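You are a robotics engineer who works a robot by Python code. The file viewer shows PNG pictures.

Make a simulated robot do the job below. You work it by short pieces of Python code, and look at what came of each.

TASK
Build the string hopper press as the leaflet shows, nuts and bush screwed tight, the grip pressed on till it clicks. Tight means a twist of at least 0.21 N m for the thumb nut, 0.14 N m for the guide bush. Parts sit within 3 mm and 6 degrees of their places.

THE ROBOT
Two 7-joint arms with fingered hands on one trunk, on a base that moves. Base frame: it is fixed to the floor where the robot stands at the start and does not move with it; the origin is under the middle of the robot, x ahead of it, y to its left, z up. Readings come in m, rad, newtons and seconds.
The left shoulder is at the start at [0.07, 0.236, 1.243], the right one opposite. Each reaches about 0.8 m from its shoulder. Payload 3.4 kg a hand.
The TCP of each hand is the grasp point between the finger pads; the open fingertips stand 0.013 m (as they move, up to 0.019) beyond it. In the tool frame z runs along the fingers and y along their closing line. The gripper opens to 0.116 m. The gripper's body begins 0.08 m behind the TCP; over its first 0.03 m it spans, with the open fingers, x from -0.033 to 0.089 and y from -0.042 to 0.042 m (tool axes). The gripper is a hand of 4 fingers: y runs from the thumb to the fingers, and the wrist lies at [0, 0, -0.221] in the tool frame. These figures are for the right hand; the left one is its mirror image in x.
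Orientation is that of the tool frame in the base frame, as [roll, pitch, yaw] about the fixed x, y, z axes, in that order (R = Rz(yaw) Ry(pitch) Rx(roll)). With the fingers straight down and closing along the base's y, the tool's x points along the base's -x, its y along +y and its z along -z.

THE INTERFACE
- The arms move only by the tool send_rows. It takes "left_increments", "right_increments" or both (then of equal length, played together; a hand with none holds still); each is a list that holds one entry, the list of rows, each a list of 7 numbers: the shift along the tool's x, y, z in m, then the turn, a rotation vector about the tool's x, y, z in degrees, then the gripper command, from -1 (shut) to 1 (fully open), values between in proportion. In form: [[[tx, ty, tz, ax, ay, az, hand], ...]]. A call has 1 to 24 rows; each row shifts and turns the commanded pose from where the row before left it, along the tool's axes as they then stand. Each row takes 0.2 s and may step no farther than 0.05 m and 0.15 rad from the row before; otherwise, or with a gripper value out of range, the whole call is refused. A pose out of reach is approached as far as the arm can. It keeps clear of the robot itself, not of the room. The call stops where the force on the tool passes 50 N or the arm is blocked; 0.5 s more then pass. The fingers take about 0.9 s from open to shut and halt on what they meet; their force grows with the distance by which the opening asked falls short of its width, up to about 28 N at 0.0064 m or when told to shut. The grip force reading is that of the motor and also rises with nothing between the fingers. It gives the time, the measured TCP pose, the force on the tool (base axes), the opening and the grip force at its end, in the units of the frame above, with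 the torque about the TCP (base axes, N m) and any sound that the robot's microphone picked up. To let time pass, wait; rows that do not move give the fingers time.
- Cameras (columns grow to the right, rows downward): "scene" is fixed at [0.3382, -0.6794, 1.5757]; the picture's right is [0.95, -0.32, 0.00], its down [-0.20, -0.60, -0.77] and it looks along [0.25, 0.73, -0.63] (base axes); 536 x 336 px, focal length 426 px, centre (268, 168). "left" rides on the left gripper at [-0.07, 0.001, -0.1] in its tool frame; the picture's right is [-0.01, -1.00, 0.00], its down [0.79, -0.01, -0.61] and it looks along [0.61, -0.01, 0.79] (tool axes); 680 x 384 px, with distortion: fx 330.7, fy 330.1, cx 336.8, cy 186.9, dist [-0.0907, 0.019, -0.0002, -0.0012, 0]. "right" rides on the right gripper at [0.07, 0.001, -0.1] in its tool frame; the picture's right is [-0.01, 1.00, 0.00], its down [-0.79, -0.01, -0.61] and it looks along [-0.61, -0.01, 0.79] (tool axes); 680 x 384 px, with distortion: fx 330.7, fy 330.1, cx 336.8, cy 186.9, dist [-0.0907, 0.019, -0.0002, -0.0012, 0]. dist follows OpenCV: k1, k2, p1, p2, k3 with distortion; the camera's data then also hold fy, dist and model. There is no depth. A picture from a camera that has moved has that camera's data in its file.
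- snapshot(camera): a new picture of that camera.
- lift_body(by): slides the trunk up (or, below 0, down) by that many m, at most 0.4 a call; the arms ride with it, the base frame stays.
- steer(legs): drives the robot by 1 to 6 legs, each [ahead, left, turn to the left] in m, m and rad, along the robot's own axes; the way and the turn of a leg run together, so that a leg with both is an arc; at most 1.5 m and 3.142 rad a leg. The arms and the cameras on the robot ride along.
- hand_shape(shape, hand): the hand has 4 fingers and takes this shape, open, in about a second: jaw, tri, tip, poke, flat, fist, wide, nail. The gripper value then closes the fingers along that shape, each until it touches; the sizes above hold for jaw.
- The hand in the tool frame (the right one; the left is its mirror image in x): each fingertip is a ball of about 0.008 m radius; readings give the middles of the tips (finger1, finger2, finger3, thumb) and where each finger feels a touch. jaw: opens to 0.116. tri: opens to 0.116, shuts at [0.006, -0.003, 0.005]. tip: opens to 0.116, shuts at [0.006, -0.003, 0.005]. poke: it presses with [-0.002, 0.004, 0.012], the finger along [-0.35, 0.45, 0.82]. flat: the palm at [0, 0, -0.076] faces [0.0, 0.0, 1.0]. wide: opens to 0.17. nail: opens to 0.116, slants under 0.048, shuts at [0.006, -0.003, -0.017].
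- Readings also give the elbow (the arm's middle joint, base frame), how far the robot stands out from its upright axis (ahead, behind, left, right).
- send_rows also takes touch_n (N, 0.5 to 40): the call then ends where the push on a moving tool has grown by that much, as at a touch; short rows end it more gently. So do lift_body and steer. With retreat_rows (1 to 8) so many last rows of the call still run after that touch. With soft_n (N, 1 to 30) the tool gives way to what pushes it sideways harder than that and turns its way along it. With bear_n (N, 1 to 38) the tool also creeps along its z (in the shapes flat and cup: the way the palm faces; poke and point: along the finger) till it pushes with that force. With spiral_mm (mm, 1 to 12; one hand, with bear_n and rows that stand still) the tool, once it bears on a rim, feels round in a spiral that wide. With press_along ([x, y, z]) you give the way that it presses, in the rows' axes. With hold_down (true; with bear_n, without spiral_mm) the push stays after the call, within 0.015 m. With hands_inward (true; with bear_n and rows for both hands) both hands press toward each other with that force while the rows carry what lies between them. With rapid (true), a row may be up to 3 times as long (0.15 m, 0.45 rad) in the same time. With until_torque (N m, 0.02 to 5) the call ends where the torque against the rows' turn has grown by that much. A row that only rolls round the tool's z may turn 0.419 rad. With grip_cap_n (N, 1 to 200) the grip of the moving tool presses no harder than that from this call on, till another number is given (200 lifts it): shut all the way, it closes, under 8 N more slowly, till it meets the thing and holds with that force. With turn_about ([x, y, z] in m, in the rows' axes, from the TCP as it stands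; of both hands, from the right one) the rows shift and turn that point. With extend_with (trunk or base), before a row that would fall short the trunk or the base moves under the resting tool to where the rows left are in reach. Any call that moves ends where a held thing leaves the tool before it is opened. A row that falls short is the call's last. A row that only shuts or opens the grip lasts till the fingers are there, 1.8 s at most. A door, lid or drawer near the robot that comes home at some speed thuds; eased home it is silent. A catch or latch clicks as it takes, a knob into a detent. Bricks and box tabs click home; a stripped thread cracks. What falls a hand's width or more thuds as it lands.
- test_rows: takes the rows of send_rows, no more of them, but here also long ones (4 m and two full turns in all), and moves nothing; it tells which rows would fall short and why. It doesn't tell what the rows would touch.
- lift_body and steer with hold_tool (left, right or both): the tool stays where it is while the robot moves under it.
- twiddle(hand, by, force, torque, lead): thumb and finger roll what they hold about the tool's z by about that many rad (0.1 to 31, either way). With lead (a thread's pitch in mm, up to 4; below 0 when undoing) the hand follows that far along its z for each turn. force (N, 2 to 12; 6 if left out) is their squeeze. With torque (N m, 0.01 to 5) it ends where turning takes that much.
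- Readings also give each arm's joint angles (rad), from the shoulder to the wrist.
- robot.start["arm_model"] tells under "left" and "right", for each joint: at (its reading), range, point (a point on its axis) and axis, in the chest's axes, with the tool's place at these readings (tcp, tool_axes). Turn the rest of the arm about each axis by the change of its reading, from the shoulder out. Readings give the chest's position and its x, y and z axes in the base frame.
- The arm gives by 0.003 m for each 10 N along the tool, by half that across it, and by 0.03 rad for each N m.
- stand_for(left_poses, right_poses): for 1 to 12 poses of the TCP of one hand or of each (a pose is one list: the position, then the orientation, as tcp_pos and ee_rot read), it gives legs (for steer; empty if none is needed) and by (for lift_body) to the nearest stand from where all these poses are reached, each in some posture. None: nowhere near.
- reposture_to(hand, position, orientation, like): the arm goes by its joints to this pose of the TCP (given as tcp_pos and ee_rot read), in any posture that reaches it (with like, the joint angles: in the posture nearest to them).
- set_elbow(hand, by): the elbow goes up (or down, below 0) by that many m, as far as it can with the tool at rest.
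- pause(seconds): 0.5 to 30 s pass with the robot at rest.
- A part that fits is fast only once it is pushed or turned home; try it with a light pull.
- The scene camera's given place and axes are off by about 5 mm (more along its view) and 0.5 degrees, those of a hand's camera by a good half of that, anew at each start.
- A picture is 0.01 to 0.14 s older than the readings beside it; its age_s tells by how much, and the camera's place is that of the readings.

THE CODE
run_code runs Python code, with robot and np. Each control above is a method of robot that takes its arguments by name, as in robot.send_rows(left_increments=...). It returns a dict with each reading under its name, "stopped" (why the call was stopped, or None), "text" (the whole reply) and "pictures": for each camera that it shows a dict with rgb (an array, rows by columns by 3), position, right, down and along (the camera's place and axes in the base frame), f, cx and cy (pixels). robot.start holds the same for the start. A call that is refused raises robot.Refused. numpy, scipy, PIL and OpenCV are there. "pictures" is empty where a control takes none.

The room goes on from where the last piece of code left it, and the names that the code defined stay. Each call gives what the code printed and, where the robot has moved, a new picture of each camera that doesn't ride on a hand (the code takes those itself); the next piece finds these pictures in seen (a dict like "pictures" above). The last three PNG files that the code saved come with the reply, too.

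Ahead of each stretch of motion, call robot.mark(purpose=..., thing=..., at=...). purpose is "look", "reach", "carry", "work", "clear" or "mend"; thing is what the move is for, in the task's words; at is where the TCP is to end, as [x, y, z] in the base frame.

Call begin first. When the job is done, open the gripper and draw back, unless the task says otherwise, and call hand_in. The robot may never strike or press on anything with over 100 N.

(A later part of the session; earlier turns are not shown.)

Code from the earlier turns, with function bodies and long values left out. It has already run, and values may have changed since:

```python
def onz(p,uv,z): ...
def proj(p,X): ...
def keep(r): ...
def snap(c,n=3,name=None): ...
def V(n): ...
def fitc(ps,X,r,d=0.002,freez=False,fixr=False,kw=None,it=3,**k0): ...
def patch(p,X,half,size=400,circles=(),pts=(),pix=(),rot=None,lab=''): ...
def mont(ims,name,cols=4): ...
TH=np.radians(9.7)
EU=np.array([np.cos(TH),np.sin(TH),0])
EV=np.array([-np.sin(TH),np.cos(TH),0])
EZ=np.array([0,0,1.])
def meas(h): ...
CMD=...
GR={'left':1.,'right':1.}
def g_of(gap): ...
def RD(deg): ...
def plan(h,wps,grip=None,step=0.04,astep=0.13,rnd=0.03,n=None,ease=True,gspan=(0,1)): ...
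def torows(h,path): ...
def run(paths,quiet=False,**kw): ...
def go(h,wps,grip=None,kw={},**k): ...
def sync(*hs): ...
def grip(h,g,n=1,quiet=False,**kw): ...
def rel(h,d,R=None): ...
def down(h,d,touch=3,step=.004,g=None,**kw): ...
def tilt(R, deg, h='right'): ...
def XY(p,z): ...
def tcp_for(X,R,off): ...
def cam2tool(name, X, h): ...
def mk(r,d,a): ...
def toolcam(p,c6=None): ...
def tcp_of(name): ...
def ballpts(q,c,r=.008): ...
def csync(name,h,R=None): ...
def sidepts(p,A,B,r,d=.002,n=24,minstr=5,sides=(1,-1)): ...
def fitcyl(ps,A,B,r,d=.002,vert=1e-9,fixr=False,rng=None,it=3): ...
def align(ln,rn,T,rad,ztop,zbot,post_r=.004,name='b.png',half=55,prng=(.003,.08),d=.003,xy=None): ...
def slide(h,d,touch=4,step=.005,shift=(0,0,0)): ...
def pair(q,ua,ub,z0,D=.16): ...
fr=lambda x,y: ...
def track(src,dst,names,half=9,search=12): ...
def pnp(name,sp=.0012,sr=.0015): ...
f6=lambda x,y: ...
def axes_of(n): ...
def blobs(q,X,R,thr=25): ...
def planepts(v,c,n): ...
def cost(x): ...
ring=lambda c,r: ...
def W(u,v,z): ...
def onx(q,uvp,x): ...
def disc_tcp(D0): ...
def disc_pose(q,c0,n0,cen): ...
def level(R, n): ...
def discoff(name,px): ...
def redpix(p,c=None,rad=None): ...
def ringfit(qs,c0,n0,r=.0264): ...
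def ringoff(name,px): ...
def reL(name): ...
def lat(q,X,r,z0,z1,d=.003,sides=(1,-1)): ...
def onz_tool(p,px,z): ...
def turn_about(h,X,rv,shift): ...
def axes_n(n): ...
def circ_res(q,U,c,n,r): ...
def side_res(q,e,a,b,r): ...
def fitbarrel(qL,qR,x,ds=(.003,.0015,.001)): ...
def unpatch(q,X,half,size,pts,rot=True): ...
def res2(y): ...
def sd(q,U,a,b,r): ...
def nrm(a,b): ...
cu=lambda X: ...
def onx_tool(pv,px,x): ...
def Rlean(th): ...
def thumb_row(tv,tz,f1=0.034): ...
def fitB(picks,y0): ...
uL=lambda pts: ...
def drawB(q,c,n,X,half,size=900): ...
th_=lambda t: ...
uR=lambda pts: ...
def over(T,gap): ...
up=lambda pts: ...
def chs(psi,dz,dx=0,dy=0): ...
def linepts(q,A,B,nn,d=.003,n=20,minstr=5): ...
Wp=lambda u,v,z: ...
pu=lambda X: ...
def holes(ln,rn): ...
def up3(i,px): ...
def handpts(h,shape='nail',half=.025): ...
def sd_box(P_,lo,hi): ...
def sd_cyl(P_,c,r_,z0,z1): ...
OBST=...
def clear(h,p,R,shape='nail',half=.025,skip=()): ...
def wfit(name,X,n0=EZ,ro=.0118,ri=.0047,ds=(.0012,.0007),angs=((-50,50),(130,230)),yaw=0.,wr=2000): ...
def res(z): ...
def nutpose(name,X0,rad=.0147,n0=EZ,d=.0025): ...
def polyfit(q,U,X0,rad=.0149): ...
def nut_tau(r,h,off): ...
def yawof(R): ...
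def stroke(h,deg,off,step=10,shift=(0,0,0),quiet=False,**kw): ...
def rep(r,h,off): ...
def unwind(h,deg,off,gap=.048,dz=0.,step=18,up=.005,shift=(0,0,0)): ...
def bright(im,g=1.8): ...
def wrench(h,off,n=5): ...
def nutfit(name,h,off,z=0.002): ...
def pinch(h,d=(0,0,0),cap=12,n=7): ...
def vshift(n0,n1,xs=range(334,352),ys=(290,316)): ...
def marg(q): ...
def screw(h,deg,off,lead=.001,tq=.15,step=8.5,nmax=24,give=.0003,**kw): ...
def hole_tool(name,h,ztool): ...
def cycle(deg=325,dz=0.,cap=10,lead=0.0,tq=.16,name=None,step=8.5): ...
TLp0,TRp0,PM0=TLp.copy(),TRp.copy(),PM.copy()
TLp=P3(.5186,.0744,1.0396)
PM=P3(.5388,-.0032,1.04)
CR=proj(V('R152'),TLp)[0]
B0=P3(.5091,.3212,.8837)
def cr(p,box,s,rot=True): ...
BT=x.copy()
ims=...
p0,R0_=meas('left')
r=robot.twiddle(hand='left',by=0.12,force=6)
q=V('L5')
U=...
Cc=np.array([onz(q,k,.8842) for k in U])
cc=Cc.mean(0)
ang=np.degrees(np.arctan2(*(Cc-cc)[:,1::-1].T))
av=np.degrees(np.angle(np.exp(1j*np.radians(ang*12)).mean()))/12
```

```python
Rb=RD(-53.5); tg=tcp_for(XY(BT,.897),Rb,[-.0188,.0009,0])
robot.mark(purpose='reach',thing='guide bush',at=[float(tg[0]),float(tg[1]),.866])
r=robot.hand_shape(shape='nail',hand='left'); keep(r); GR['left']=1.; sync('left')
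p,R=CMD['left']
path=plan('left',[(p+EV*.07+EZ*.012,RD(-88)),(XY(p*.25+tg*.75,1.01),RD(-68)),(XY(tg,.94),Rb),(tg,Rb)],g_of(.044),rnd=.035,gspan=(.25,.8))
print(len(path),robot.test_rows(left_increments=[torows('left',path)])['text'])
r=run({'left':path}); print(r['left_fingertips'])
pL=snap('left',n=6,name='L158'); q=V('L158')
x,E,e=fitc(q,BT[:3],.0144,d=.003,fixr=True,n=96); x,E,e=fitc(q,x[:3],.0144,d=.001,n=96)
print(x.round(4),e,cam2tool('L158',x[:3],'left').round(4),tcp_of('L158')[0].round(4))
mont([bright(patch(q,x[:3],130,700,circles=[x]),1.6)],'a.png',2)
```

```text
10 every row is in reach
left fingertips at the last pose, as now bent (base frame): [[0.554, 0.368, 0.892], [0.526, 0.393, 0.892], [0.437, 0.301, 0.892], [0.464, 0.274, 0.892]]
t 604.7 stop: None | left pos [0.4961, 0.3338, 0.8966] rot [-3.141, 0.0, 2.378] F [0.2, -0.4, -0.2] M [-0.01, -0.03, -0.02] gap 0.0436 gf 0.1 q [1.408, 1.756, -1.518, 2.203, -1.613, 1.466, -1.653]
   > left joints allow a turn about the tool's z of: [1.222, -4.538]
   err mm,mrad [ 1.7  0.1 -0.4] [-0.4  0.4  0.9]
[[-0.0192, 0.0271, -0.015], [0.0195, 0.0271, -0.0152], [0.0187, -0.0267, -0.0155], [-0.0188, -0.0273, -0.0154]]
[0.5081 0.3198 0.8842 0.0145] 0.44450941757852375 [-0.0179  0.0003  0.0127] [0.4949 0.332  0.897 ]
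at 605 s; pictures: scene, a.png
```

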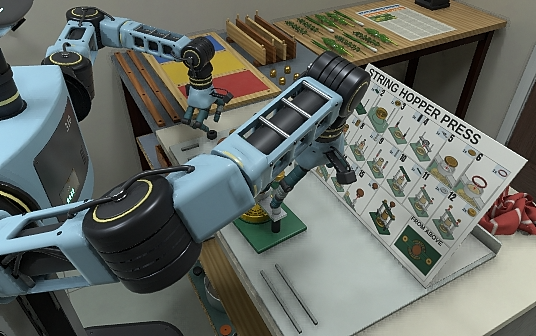

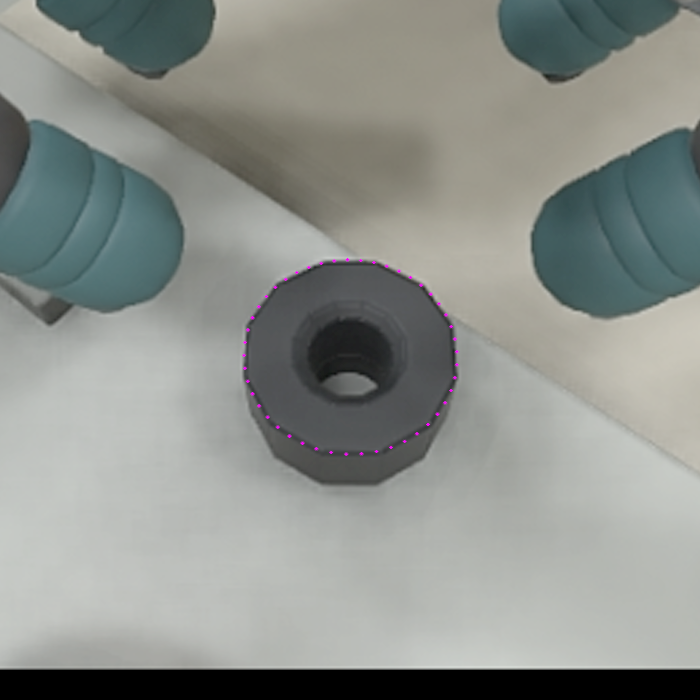

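```python
p,R=CMD['left']
r=go('left',[(p+R@np.array([.0009,-.0003,.0312]),R)],step=.012)
r=grip('left',-1,n=7,grip_cap_n=9)
pL=snap('left',n=6,name='L159'); q=V('L159')
x,E,e=nutpose('L159',BT[:3],rad=.0146); print(x.round(4),e,cam2tool('L159',x[:3],'left').round(4),tcp_of('L159')[0].round(4))
mont([bright(patch(q,x[:3],130,700,circles=[x]),1.6)],'a.png',2)
```

```text
t 606.1 stop: None | left pos [0.4946, 0.3347, 0.8657] rot [-3.141, 0.0, 2.378] F [0.6, -1.2, -0.2] M [0.03, -0.01, -0.03] gap 0.0436 gf 0.0 q [1.351, 1.744, -1.569, 2.19, -1.669, 1.372, -1.648]
   > left joints allow a turn about the tool's z of: [1.222, -4.538]
   err mm,mrad [ 1.1  0.6 -0.1] [-0.4  0.4  0.9]
t 608.5 stop: None | left pos [0.4948, 0.3347, 0.8653] rot [-3.141, 0.0, 2.378] F [-0.3, -0.1, 0.2] M [-0.02, 0.02, 0.0] gap 0.0172 gf 9.0 q [1.349, 1.744, -1.569, 2.189, -1.669, 1.372, -1.646]
   > left_touch: [[-0.019, 0.0155, -0.0163], -, -, [-0.0181, -0.0138, -0.0183]]
   > left joints allow a turn about the tool's z of: [1.222, -4.538]
   err mm,mrad [ 1.3  0.6 -0.5] [-0.4  0.4  0.9]
   tips [[-0.0194, 0.0207, -0.0182], [0.0188, 0.0059, -0.0203], [0.019, -0.0063, -0.0197], [-0.0188, -0.0195, -0.0186]]
[0.5086 0.3216 0.8868 0.0144] 0.7652161126638038 [-0.0195  0.0016 -0.0189] [0.4935 0.3339 0.8679]
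at 609 s; pictures: scene, a.png
```

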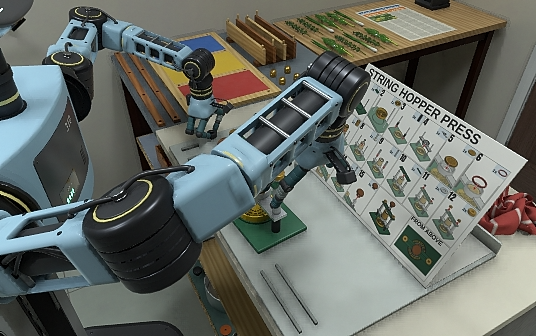

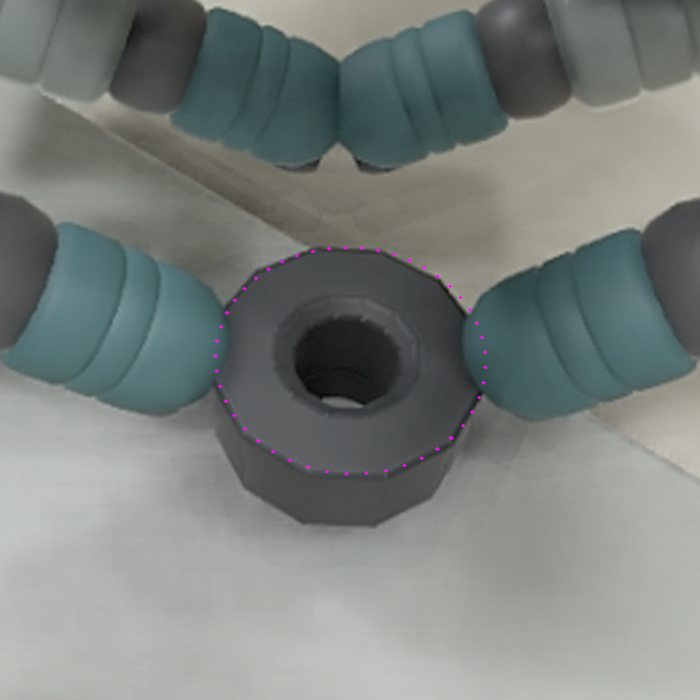

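```python
Rh=RD(-27); OFFB=np.array([-.0192,.0012,0.])
tg=tcp_for(XY(PM,1.036),Rh,OFFB); p,R=CMD['left']
robot.mark(purpose='carry',thing='guide bush',at=[float(tg[0]),float(tg[1]),1.024])
r=go('left',[(p+EZ*.025,R)],step=.01)
pL=snap('left',n=4,name='L160'); x,E,e=nutpose('L160',BT[:3]+EZ*.027,rad=.0146); o=cam2tool('L160',x[:3],'left'); print(x.round(4),e,o.round(4),r['left_fingertips'],r.get('left_touch'))
mont([bright(patch(V('L159'),(337,150),100,500,rot=True),1.6),bright(patch(V('L160'),(337,150),100,500,rot=True),1.6)],'a.png',2)
```

```text
t 609.8 stop: stopped in row 4 (left hand): the held thing left the tool; the commanded pose is now the measured one | left pos [0.4931, 0.3352, 0.8823] rot [-3.141, 0.0, 2.378] F [0.0, -0.1, 0.3] M [0.02, 0.04, 0.0] gap 0.003 gf 0.1 q [1.365, 1.763, -1.525, 2.206, -1.634, 1.421, -1.653]
   > left joints allow a turn about the tool's z of: [1.222, -4.538]
   > stopped in row 4 (left hand): the held thing left the tool; the commanded pose is now the measured one
   err mm,mrad [-0.4  1.1 -8.5] [-0.4  0.4  0.9]
[0.5112 0.3201 0.9102 0.0144] 0.9217461242936007 [-0.0235  0.0026 -0.0264] [[-0.0182, 0.0125, -0.018], [0.0187, 0.0062, -0.0158], [0.0192, -0.0068, -0.0158], [-0.0183, -0.0124, -0.017]] None
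at 610 s; pictures: scene, a.png
```

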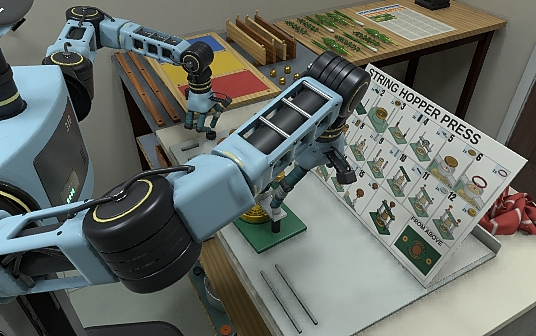

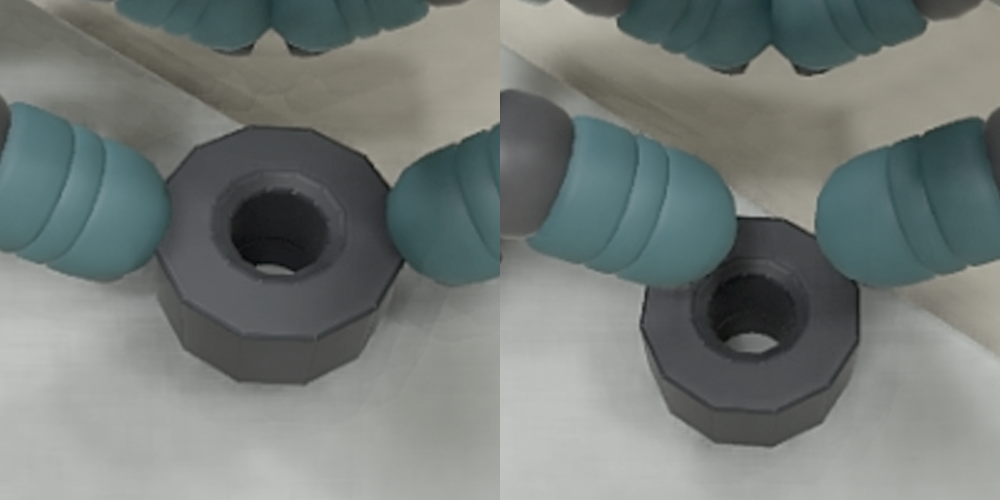

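```python
q=V('L160'); x,E,e=fitc(q,BT[:3],.0145,d=.003,fixr=True,n=96); x,E,e=fitc(q,x[:3],.0145,d=.001,fixr=True,freez=True,n=96); o=cam2tool('L160',x[:3],'left'); print(x.round(4),e,o.round(4),tcp_of('L160')[0].round(4))
robot.mark(purpose='mend',thing='guide bush',at=[.4945,.3345,.862])
r=grip('left',g_of(.045),quiet=True)
pL=snap('left',n=6,name='L161'); q=V('L161')
x,E,e=fitc(q,BT[:3],.0145,d=.003,fixr=True,n=96); x,E,e=fitc(q,x[:3],.0145,d=.001,fixr=True,freez=True,n=96); o=cam2tool('L161',x[:3],'left'); print(x.round(4),e,o.round(4),tcp_of('L161')[0].round(4),meas('left')[0])
mont([bright(patch(q,x[:3],130,700,circles=[x]),1.6)],'a.png',2)
```

```text
[0.5063 0.3185 0.8843 0.0145] 0.4061691944450459 [-0.021  -0.002  -0.0005] [0.4926 0.3345 0.8838]
[0.5061 0.3187 0.8838 0.0145] 0.4619954319329796 [-0.0206 -0.0019  0.    ] [0.4925 0.3343 0.8838] [0.493  0.3351 0.8824]
at 611 s; pictures: scene, a.png
```

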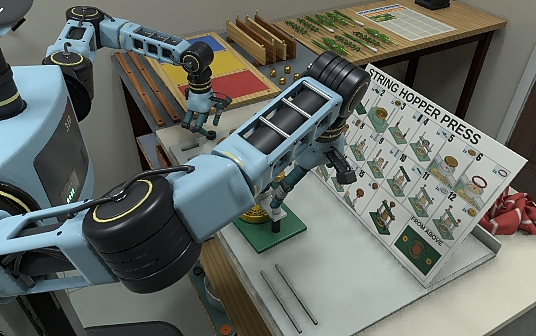

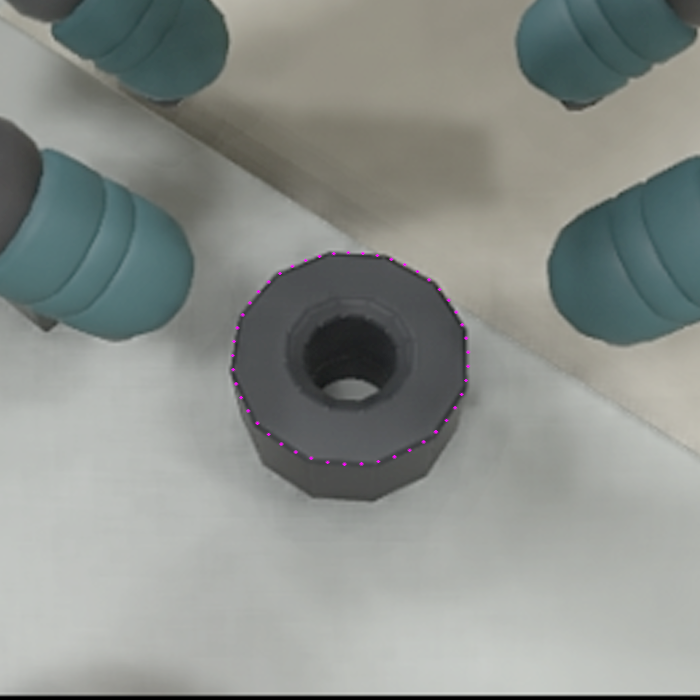

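```python
p,R=CMD['left']
r=go('left',[(p+R@np.array([-.0018,-.0027,.006]),R),(p+R@np.array([-.0018,-.0027,.0228]),R)],step=.01,rnd=.003)
r=grip('left',-1,n=7,grip_cap_n=9)
pL=snap('left',n=4,name='L162'); x,E,e=nutpose('L162',BT[:3]+[-.0025,-.0025,0],rad=.0146); print(x.round(4),e,cam2tool('L162',x[:3],'left').round(4))
robot.mark(purpose='carry',thing='guide bush',at=[float(tg[0]),float(tg[1]),1.021])
p,R=CMD['left']; r=go('left',[(p+EZ*.025,R)],step=.01)
pL=snap('left',n=4,name='L163'); p,R=tcp_of('L163'); x,E,e=nutpose('L163',p+R@np.array([-.019,.001,-.0225]),rad=.0146); o=cam2tool('L163',x[:3],'left'); print(x.round(4),e,o.round(4),r['left_fingertips'],r.get('left_touch'))
mont([bright(patch(V('L162'),(337,150),100,500,rot=True),1.6),bright(patch(V('L163'),(337,150),100,500,rot=True),1.6)],'a.png',2)
```

```text
t 611.9 stop: None | left pos [0.4925, 0.3311, 0.8607] rot [-3.141, 0.0, 2.378] F [-0.4, 0.7, 0.3] M [0.01, 0.02, 0.01] gap 0.0452 gf 0.1 q [1.321, 1.742, -1.562, 2.199, -1.679, 1.354, -1.634]
   > left joints allow a turn about the tool's z of: [1.222, -4.538]
   err mm,mrad [-0.  -0.9  1.2] [0. 0. 0.]
t 614.3 stop: None | left pos [0.4925, 0.3313, 0.8607] rot [-3.141, 0.0, 2.378] F [-0.5, 1.2, -0.6] M [-0.03, -0.01, 0.03] gap 0.0175 gf 9.0 q [1.321, 1.744, -1.562, 2.199, -1.679, 1.353, -1.634]
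   > left_touch: [[-0.0192, 0.0152, -0.0176], -, -, [-0.0188, -0.0153, -0.0188]]
   > left joints allow a turn about the tool's z of: [1.222, -4.538]
   err mm,mrad [-0.  -0.7  1.2] [0. 0. 0.]
   tips [[-0.0193, 0.021, -0.0177], [0.0191, 0.0067, -0.0194], [0.0189, -0.0064, -0.0199], [-0.0184, -0.0202, -0.0191]]
[0.505  0.3196 0.8859 0.0144] 0.5173085877823301 [-0.0191  0.0009 -0.024 ]
t 615.5 stop: None | left pos [0.4923, 0.3332, 0.8859] rot [3.14, 0.0, 2.378] F [-0.9, 0.4, 0.6] M [-0.01, -0.02, 0.03] gap 0.0165 gf 8.9 q [1.351, 1.761, -1.504, 2.213, -1.632, 1.424, -1.644]
   > left_touch: [[-0.0192, 0.0156, -0.0178], -, -, [-0.0184, -0.0144, -0.0181]]
   > left joints allow a turn about the tool's z of: [1.222, -4.538]
   err mm,mrad [-0.2  1.2  1.4] [ 1.6 -1.5  0. ]
[0.5061 0.3199 0.9101 0.0144] 0.42785004916044395 [-0.019   0.0009 -0.0238] [[-0.0193, 0.021, -0.0177], [0.0187, 0.005, -0.0197], [0.0189, -0.0064, -0.0199], [-0.019, -0.0196, -0.0178]] [[-0.0192, 0.0156, -0.0178], None, None, [-0.0184, -0.0144, -0.0181]]
at 616 s; pictures: scene, a.png
```

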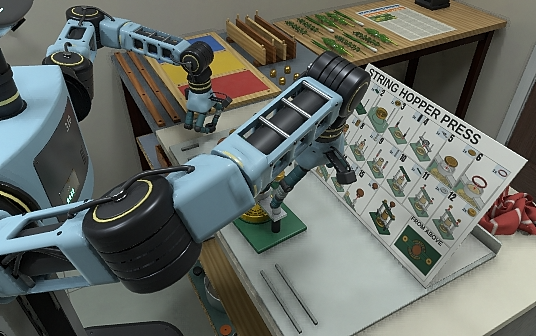

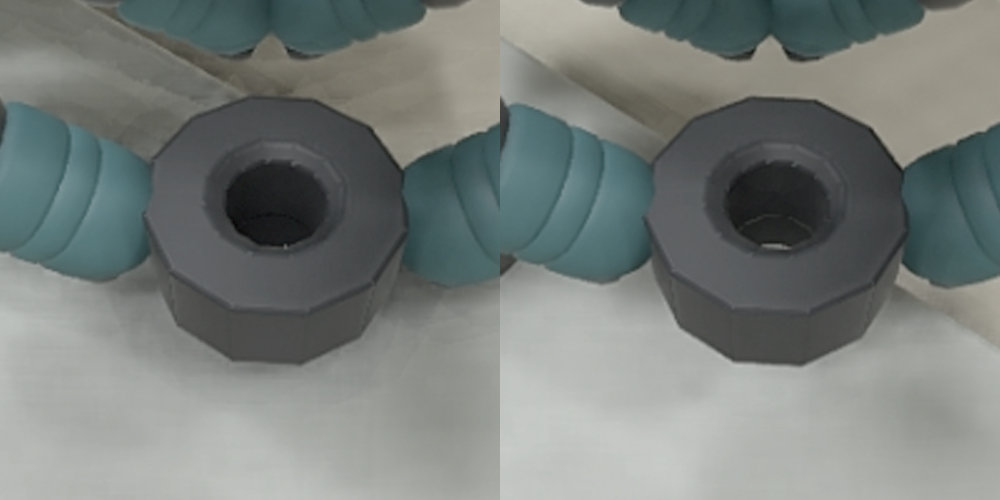

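```python
q=V('L163'); Up=np.array([(752,97),(815,100),(872,127),(903,180),(908,232),(878,287),(812,312),(733,310),(668,273),(643,218),(655,160),(692,120)],float)-[500,0]
U=(Up-250)/(-2.5)+np.array([337,150]); z,e=polyfit(q,U,x[:3],rad=.0147); p,R=tcp_of('L163'); print(z.round(4),e,'normal in tool',(R.T@nrm(*z[3:5])).round(3),cam2tool('L163',z[:3],'left').round(4))
OFFB=np.array([-.019,.0009,0.]); tg=tcp_for(XY(PM,1.031),Rh,OFFB); p,R=CMD['left']
path=plan('left',[(XY(p*.85+tg*.15,1.0),RD(-48)),(XY(p*.55+tg*.45,1.068),RD(-40)),(XY(tg,1.065),Rh),(tg,Rh)],rnd=.03,step=.035)
print(len(path),robot.test_rows(left_increments=[torows('left',path)])['text'])
print([ (round(float(np.linalg.norm((w[0]+w[1]@OFFB-TLp)[:2])),3),round(float(w[0][2]),3)) for w in path])
```

```text
[0.5068 0.3191 0.911  0.0042 0.0153 2.5862] 1.59569720405338 normal in tool [ 0.007  0.015 -1.   ] [-0.02    0.0009 -0.0247]
15 every row is in reach
left fingertips at the last pose, as now bent (base frame): [[0.544, 0.016, 1.05], [0.503, 0.012, 1.051], [0.5, 0.001, 1.051], [0.532, -0.024, 1.05]]
[(0.239, 0.9), (0.226, 0.932), (0.212, 0.963), (0.197, 0.993), (0.174, 1.016), (0.147, 1.035), (0.119, 1.054), (0.089, 1.066), (0.057, 1.067), (0.025, 1.067), (0.018, 1.066), (0.047, 1.066), (0.072, 1.057), (0.08, 1.041), (0.08, 1.031)]
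at 616 s; pictures: scene
```

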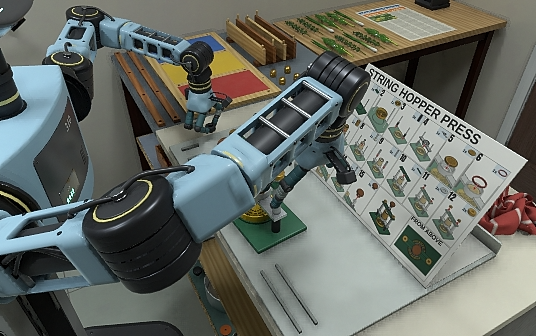

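```python
r=run({'left':path})
pL=snap('left',n=6,name='L164'); pR=snap('right',n=8,name='R164')
mont([bright(patch(V('L164'),XY(PM,1.04),110,700),1.6),bright(patch(V('R164'),XY(PM,1.04),40,700),1.8)],'a.png',2)
```

```text
t 619.7 stop: None | left pos [0.519, 0.0007, 1.0317] rot [3.14, 0.002, 2.839] F [0.1, -0.4, -0.1] M [0.0, 0.03, 0.04] gap 0.0165 gf 8.7 q [1.785, 0.581, -1.484, 1.799, -1.351, 1.728, -0.396]
   > left_touch: [[-0.0185, 0.0154, -0.0182], -, -, [-0.0179, -0.0137, -0.018]]
   > left joints allow a turn about the tool's z of: [2.618, -3.491]
   err mm,mrad [-1.4 -0.9  0.7] [ 0.9 -2.4 -0.6]
at 620 s; pictures: scene, a.png
```

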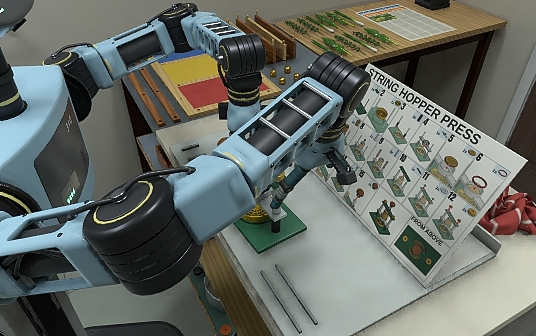

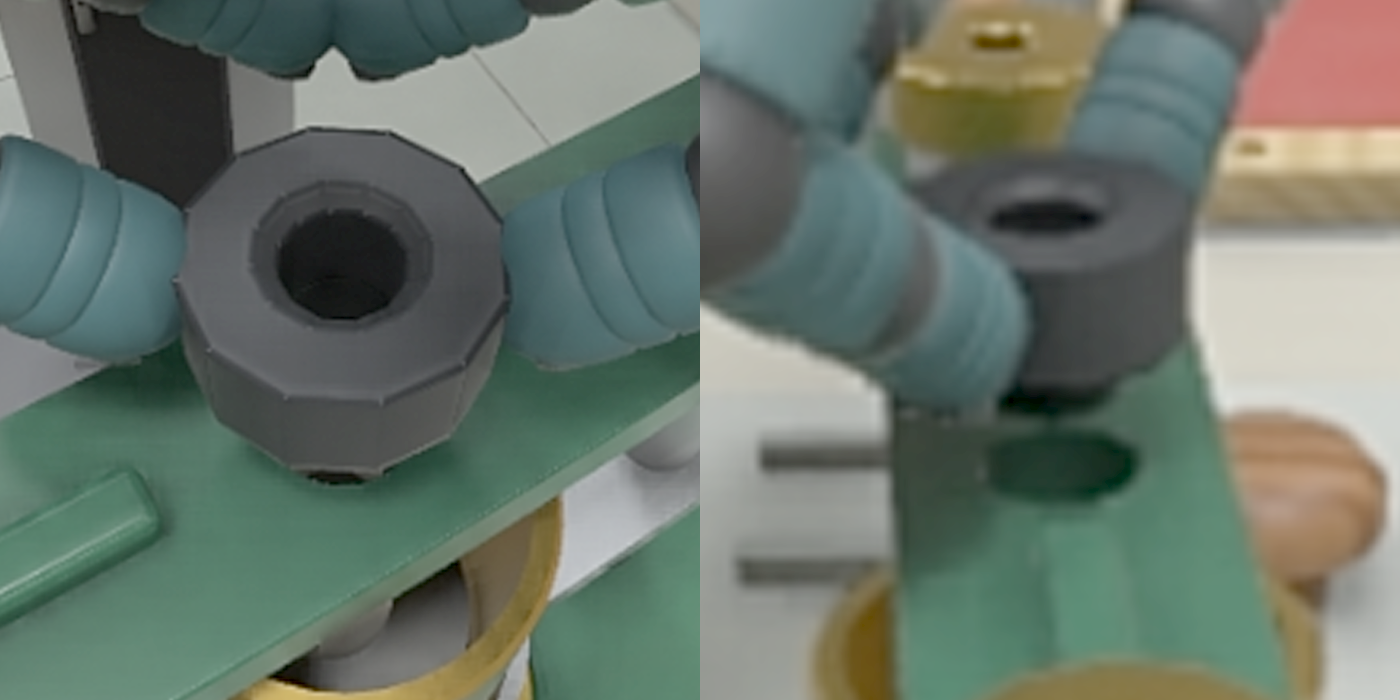

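```python
q=V('L164'); qr=V('R164')
p,R=tcp_of('L164'); xb,E,e=nutpose('L164',p+R@np.array([-.019,.001,-.024]),rad=.0146); print('bush L',xb.round(4),e,cam2tool('L164',xb[:3],'left').round(4))
hr,Eh,e=fitc(qr,XY(PM,1.0268),.0085,d=.002,n=72); print('hole R',hr.round(4),e)
br,Eb,e=fitc(qr,xb[:3],.0145,d=.003,n=96,fixr=True); br,Eb,e=fitc(qr,br[:3],.0145,d=.001,n=96,fixr=True); print('bush R',br.round(4),e)
nn=np.cross(EZ,PM-qr['position']); nn/=np.linalg.norm(nn); print('R: bush-hole along',nn.round(2),((br[:3]-hr[:3])@nn*1000).round(2))
U=unpatch(q,XY(PM,1.04),110,700,[(311,476),(337,485),(362,481),(137,467),(158,535)],rot=True)
hp=np.array([onz(q,u,1.0268) for u in U[:3]]); print(hp.round(4))
# circle of known radius through the sliver's ends
a,b=hp[0],hp[2]; m=(a+b)/2; t=(b-a)/np.linalg.norm(b-a); n_=np.cross(EZ,t); n_*=np.sign(n_@(xb[:3]-m)); hc=m+n_*np.sqrt(.0085**2-np.linalg.norm(b-a)**2/4); print('hole L',hc.round(4),'bush-hole in tool',(R.T@(xb[:3]-hc)*1000).round(2))
mont([bright(patch(q,XY(PM,1.04),110,700,circles=[xb,[*hc,.0085]]),1.6),bright(patch(qr,XY(PM,1.04),40,700,circles=[hr,br]),1.8)],'a.png',2)
```

```text
bush L [ 0.5374 -0.0038  1.0553  0.0144] 0.6044669706676483 [-0.0191  0.0011 -0.0235]
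hole R [ 0.5397 -0.0032  1.0268  0.0084] 0.2595641277434988
bush R [ 0.5391 -0.0026  1.0553  0.0145] 0.29946039418868087
R: bush-hole along [-0.98 -0.18  0.  ] 0.42
[[ 0.5449 -0.0089  1.0268]
 [ 0.5466 -0.0066  1.0268]
 [ 0.547  -0.004   1.0268]]
hole L [ 0.5385 -0.0034  1.0268] bush-hole in tool [  0.88  -0.66 -28.52]
at 620 s; pictures: a.png
```

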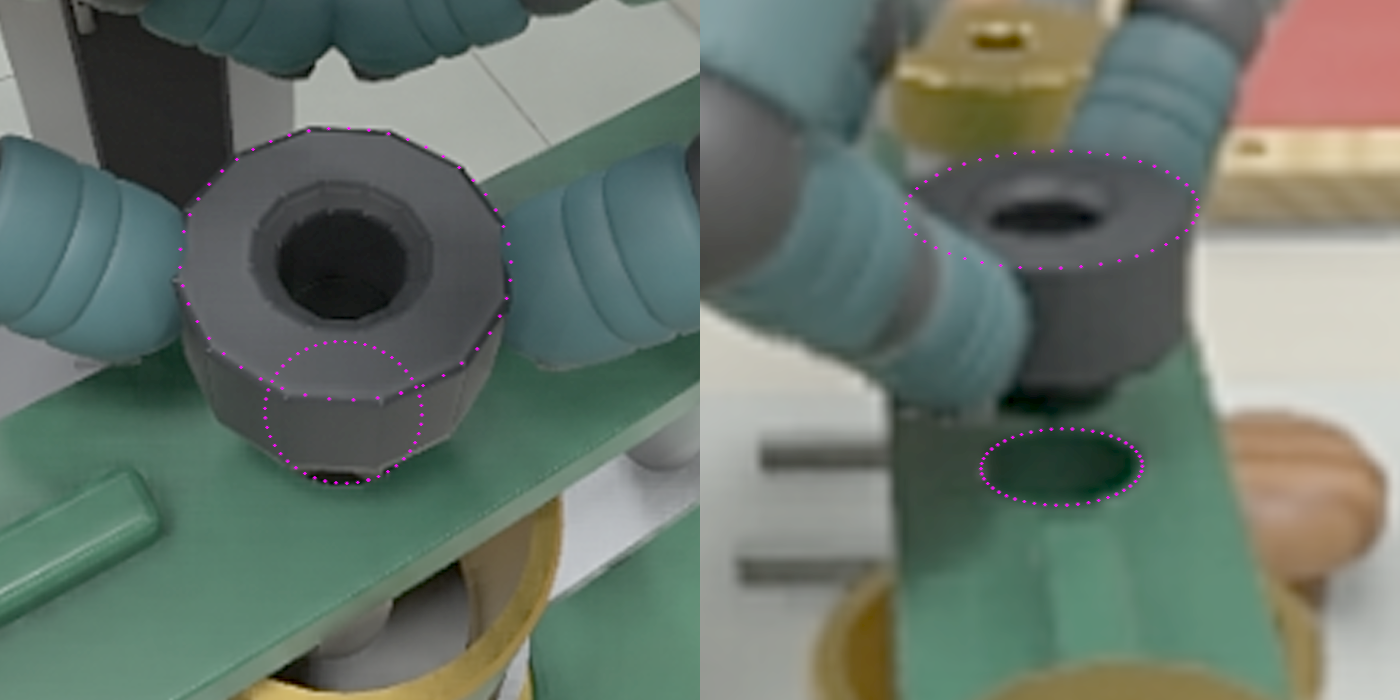

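```python
r=slide('left',.015,touch=2.5,step=.003,shift=EU*.0008+EV*.0002)
pL=snap('left',n=6,name='L165'); pR=snap('right',n=8,name='R165')
q=V('L165'); p,R=tcp_of('L165'); xb,E,e=nutpose('L165',p+R@np.array([-.019,.001,-.024]),rad=.0146); print('bush L',xb.round(4),e,cam2tool('L165',xb[:3],'left').round(4))
CB=proj(V('R164'),XY(PM,1.035))[0]
mont([bright(patch(q,(337,150),110,700,rot=True),1.6),bright(patch(V('R165'),CB,35,700,rot=True),1.8)],'a.png',2)
```

```text
t 621.4 stop: stopped in row 5 (left hand): the force on the tool changed by as much as was asked; the commanded pose now lies on the row's line, as far along as the tool got | left pos [0.521, 0.0026, 1.0229] rot [3.139, 0.002, 2.839] F [0.0, -0.6, 0.5] M [0.01, 0.01, 0.01] gap 0.0165 gf 8.8 q [1.768, 0.586, -1.494, 1.81, -1.37, 1.712, -0.398]
   > left_touch: [[-0.019, 0.0148, -0.0172], -, -, [-0.0186, -0.0147, -0.0176]]
   > left joints allow a turn about the tool's z of: [2.618, -3.491]
   > stopped in row 5 (left hand): the force on the tool changed by as much as was asked; the commanded pose now lies on the row's line, as far along as the tool got
   err mm,mrad [-0.1  0.7  6.9] [ 1.9 -2.7 -0.6]
bush L [ 0.5386 -0.0039  1.0456  0.0144] 0.6675745115509963 [-0.0186  0.0009 -0.0232]
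at 621 s; pictures: scene, a.png
```

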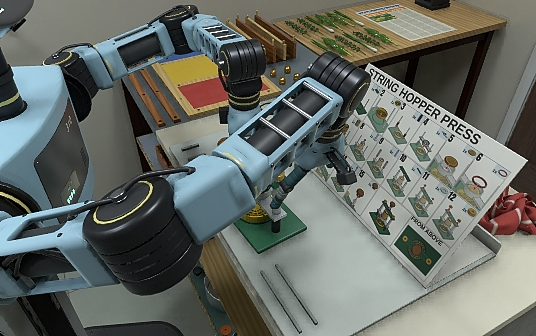

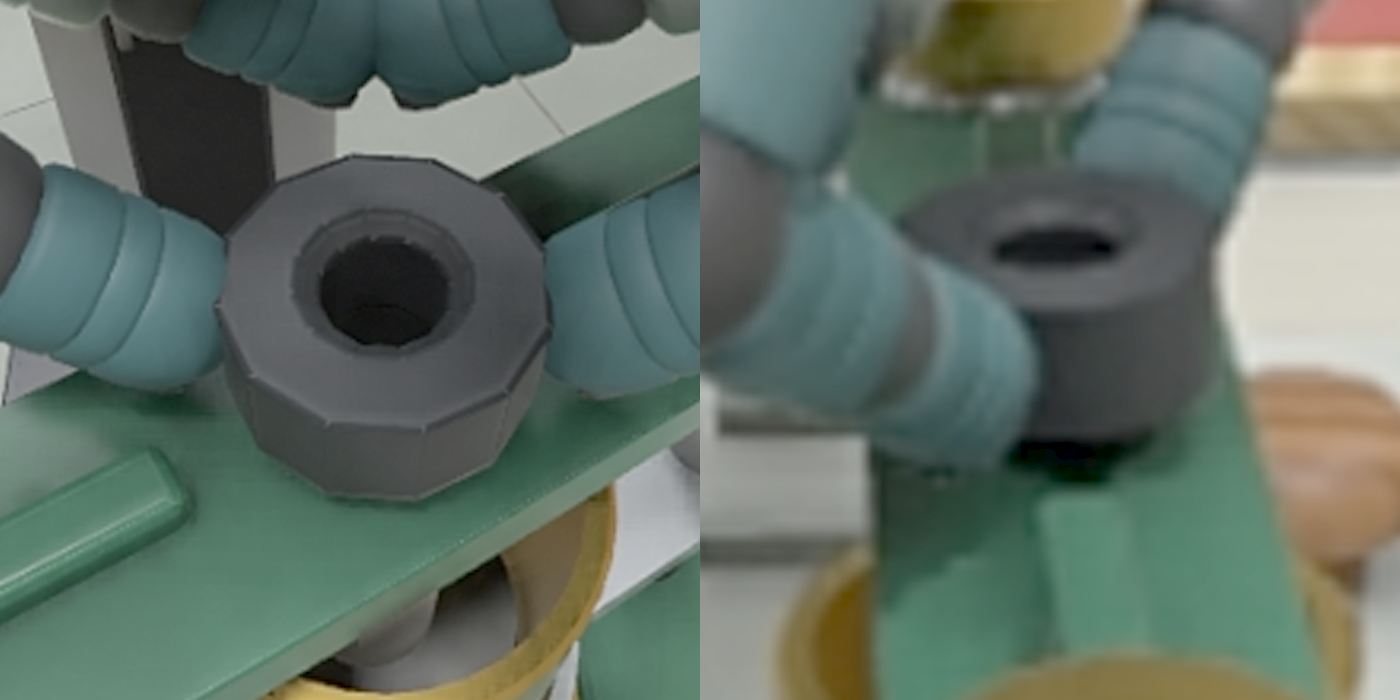

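```python
robot.mark(purpose='work',thing='guide bush',at=[0.525,0.011,1.022])
r=stroke('left',32,OFFB,step=5.4,bear_n=3,until_torque=0.15)
pL=snap('left',n=6,name='L166'); pR=snap('right',n=8,name='R166')
q=V('L166'); p,R=tcp_of('L166'); xb,E,e=nutpose('L166',p+R@np.array([-.019,.001,-.024]),rad=.0146); print('bush L',xb.round(4),e,cam2tool('L166',xb[:3],'left').round(4))
mont([bright(patch(q,(337,150),110,700,rot=True),1.6),bright(patch(V('R166'),CB,35,700,rot=True),1.8)],'a.png',2)
```

```text
t 623.2 stop: None yaw -59.2 axis [ 0.5396 -0.0039  1.0212] F [ 1.  -0.6  1.8] Ftool [-1.1  0.4 -1.8] M [0.01, 0.0, 0.05] tau 0.044 gf 9.1
    touch [[-0.0197, 0.0152, -0.0181], None, None, [-0.0183, -0.0144, -0.0184]] tips [[-0.0193, 0.0202, -0.018], [0.0187, 0.005, -0.0197], [0.0189, -0.0064, -0.0199], [-0.019, -0.0196, -0.0178]]
   > left joints allow a turn about the tool's z of: [1.92, -4.014]
bush L [ 0.5388 -0.004   1.0485  0.0144] 0.5609546377366278 [-0.0195  0.0012 -0.0247]
at 623 s; pictures: scene, a.png
```

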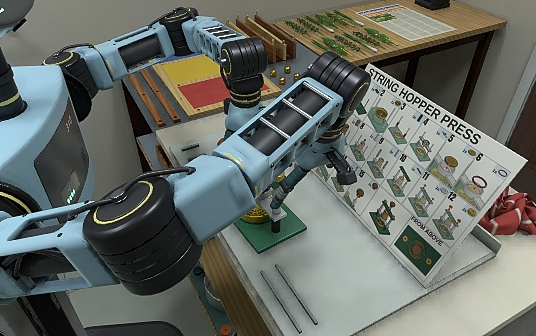

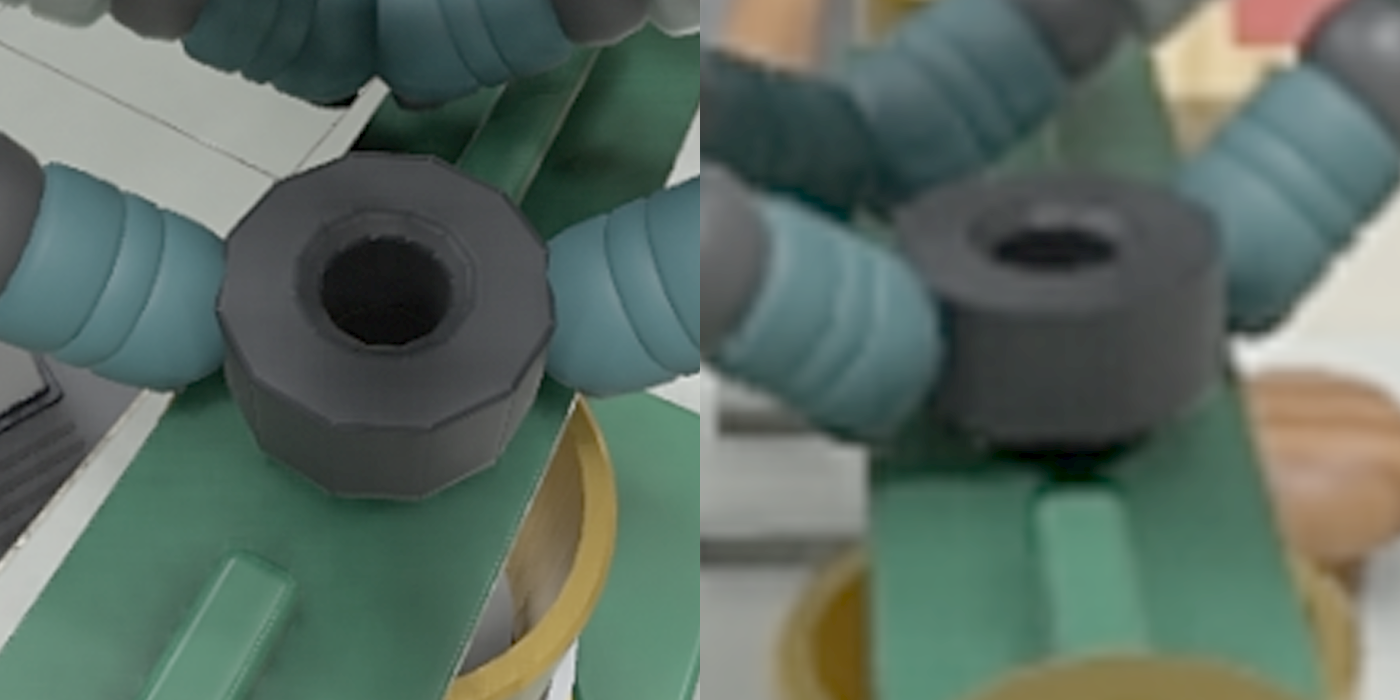

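```python
r=robot.send_rows(left_increments=[[[0,0,-.001,0,0,0,-1],[0,0,-.001,0,0,0,-1],[0,0,0,0,0,0,-1],[0,0,0,0,0,0,-1],[0,0,0,0,0,0,-1]]]); keep(r); sync('left'); rep(r,'left',OFFB); print(r.get('left_mean force'))
pL=snap('left',n=6,name='L167'); pR=snap('right',n=8,name='R167')
mont([bright(patch(V('R166'),CB,35,700,rot=True),1.8),bright(patch(V('R167'),CB,35,700,rot=True),1.8)],'a.png',2)
```

```text
t 624.3 stop: None yaw -59.0 axis [ 0.5395 -0.0037  1.0217] F [2.1 0.3 0.3] Ftool [-1.1  1.8 -0.3] M [0.02, 0.04, 0.01] tau -0.023 gf 9.1
    touch [[-0.0186, 0.015, -0.0177], None, None, [-0.0186, -0.0139, -0.0185]] tips [[-0.0189, 0.0215, -0.0177], [0.0187, 0.005, -0.0197], [0.0189, -0.0064, -0.0199], [-0.019, -0.0196, -0.0178]]
   > left joints allow a turn about the tool's z of: [1.92, -4.014]
[1.33, -0.77, 0.14]
at 624 s; pictures: scene, a.png
```

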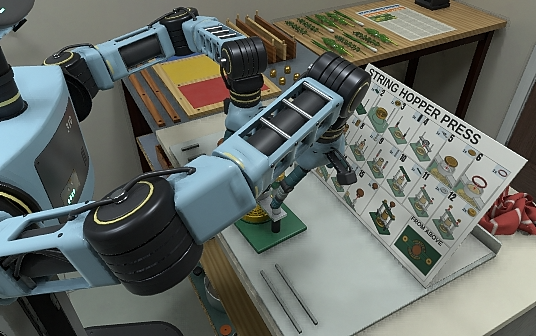

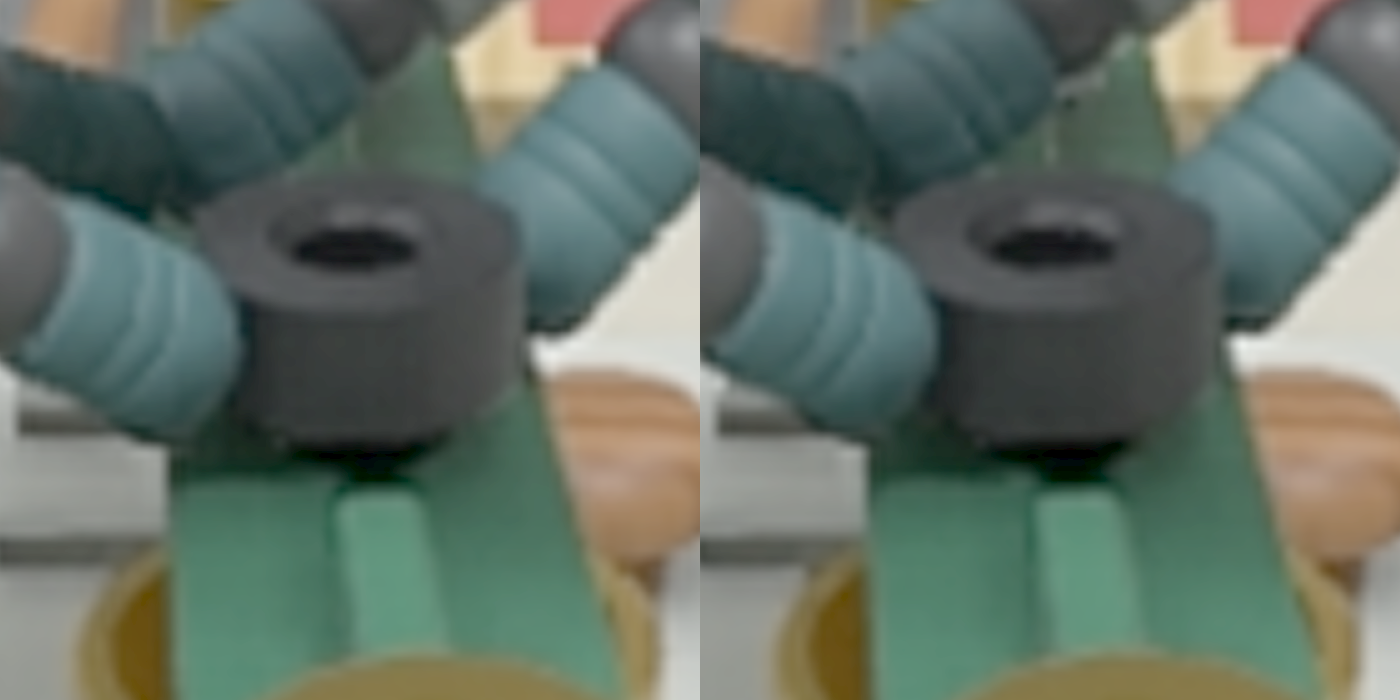

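```python
r=robot.send_rows(left_increments=[[[-.0003,.0003,-.001,0,0,0,-1],[0,0,-.001,0,0,0,-1],[0,0,0,0,0,0,-1],[0,0,0,0,0,0,-1],[0,0,0,0,0,0,-1]]]); keep(r); sync('left'); rep(r,'left',OFFB); print(r.get('left_mean force'))
pL=snap('left',n=6,name='L168'); pR=snap('right',n=8,name='R168')
mont([bright(patch(V('R167'),CB,35,700,rot=True),1.8),bright(patch(V('R168'),CB,35,700,rot=True),1.8)],'a.png',2)
```

```text
t 625.4 stop: None yaw -59.0 axis [ 0.5387 -0.0026  1.0224] F [ 0.1 -0.4 -2.8] Ftool [-0.4 -0.2  2.8] M [0.05, 0.09, 0.05] tau 0.054 gf 9.1
    touch [[-0.0191, 0.0141, -0.0181], None, None, [-0.0177, -0.0144, -0.0185]] tips [[-0.0189, 0.0215, -0.0177], [0.0187, 0.005, -0.0197], [0.0189, -0.0064, -0.0199], [-0.019, -0.0196, -0.0178]]
   > left joints allow a turn about the tool's z of: [1.92, -4.014]
[-0.02, -0.26, -2.55]
at 625 s; pictures: scene, a.png
```

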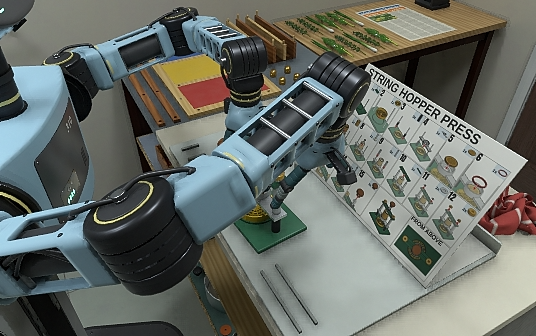

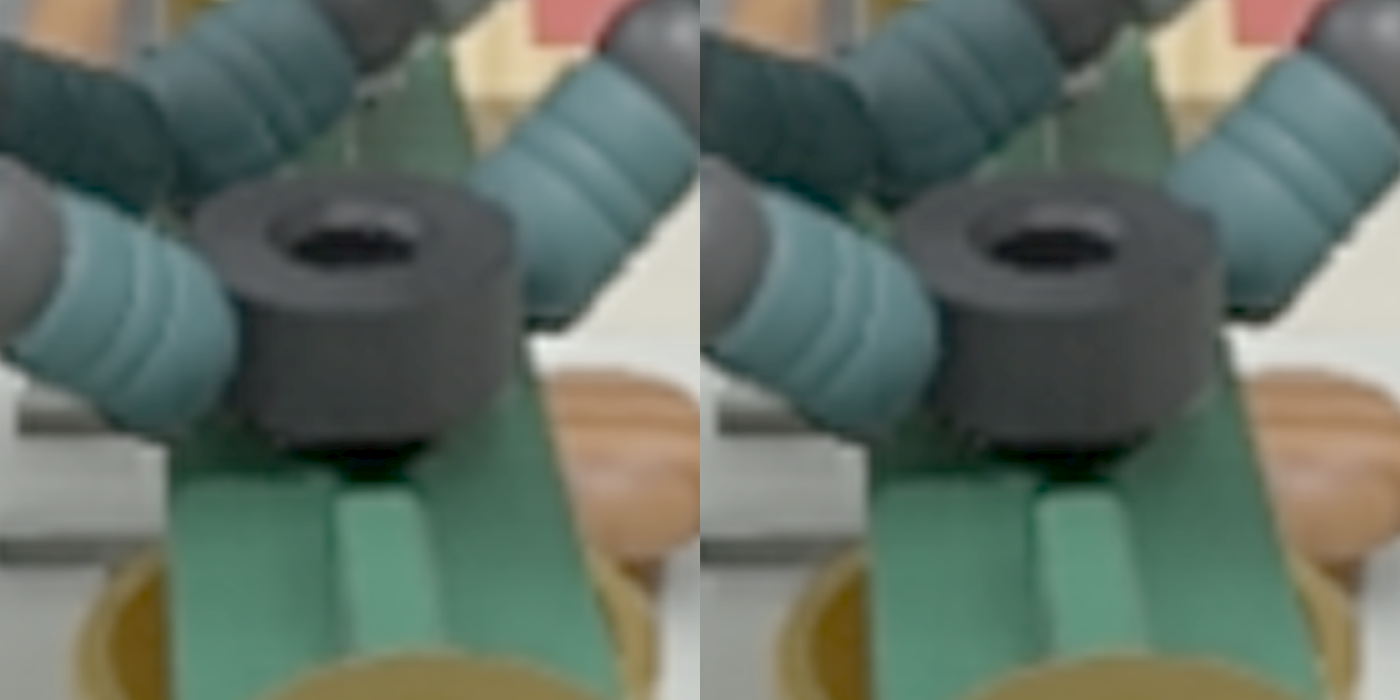

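```python
robot.mark(purpose='work',thing='guide bush',at=[0.557,-0.008,1.024])
r=unwind('left',214,OFFB,dz=.0063,up=.0063,gap=.042)
pL=snap('left',n=6,name='L169'); pR=snap('right',n=8,name='R169')
def bushtool(name,z0):
    q=V(name); p,R=tcp_of(name); X0=p+R@np.array([-.019,.001,z0])
    x,E,e=fitc(q,X0,.0144,d=.003,fixr=True,n=96); x,E,e=fitc(q,x[:3],.0144,d=.0012,fixr=True,freez=True,n=96); x,E,e=fitc(q,x[:3],.0144,d=.0008,fixr=True,freez=True,n=96)
    o=cam2tool(name,x[:3],'left'); print(name,'bush',x.round(4),round(e,2),'tool',o.round(4),'tcp',p.round(4)); return o,x
o,x=bushtool('L169',-.016)
mont([bright(patch(V('L169'),(337,150),110,700,rot=True,circles=[x]),1.6),bright(patch(V('R169'),CB,35,700,rot=True),1.8)],'a.png',2)
```

```text
t 629.6 stop: None yaw 155.1 axis [ 0.5382 -0.0036  1.0301] F [-0.1 -1.3 -0.8] Ftool [0.2 1.3 0.8] M [0.02, -0.03, 0.0] tau -0.025 gf 0.0
    touch None tips [[-0.0192, 0.0271, -0.0152], [0.0194, 0.0271, -0.0147], [0.0182, -0.0273, -0.0149], [-0.0188, -0.027, -0.015]]
   > left joints allow a turn about the tool's z of: [5.585, -0.349]
   q [1.923, 0.513, -1.689, 1.623, -1.265, 1.616, 2.639]
L169 bush [ 0.5387 -0.0045  1.0456  0.0144] 0.43 tool [-0.0191  0.0019 -0.0146] tcp [ 0.5577 -0.0076  1.031 ]
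at 630 s; pictures: scene, a.png
```

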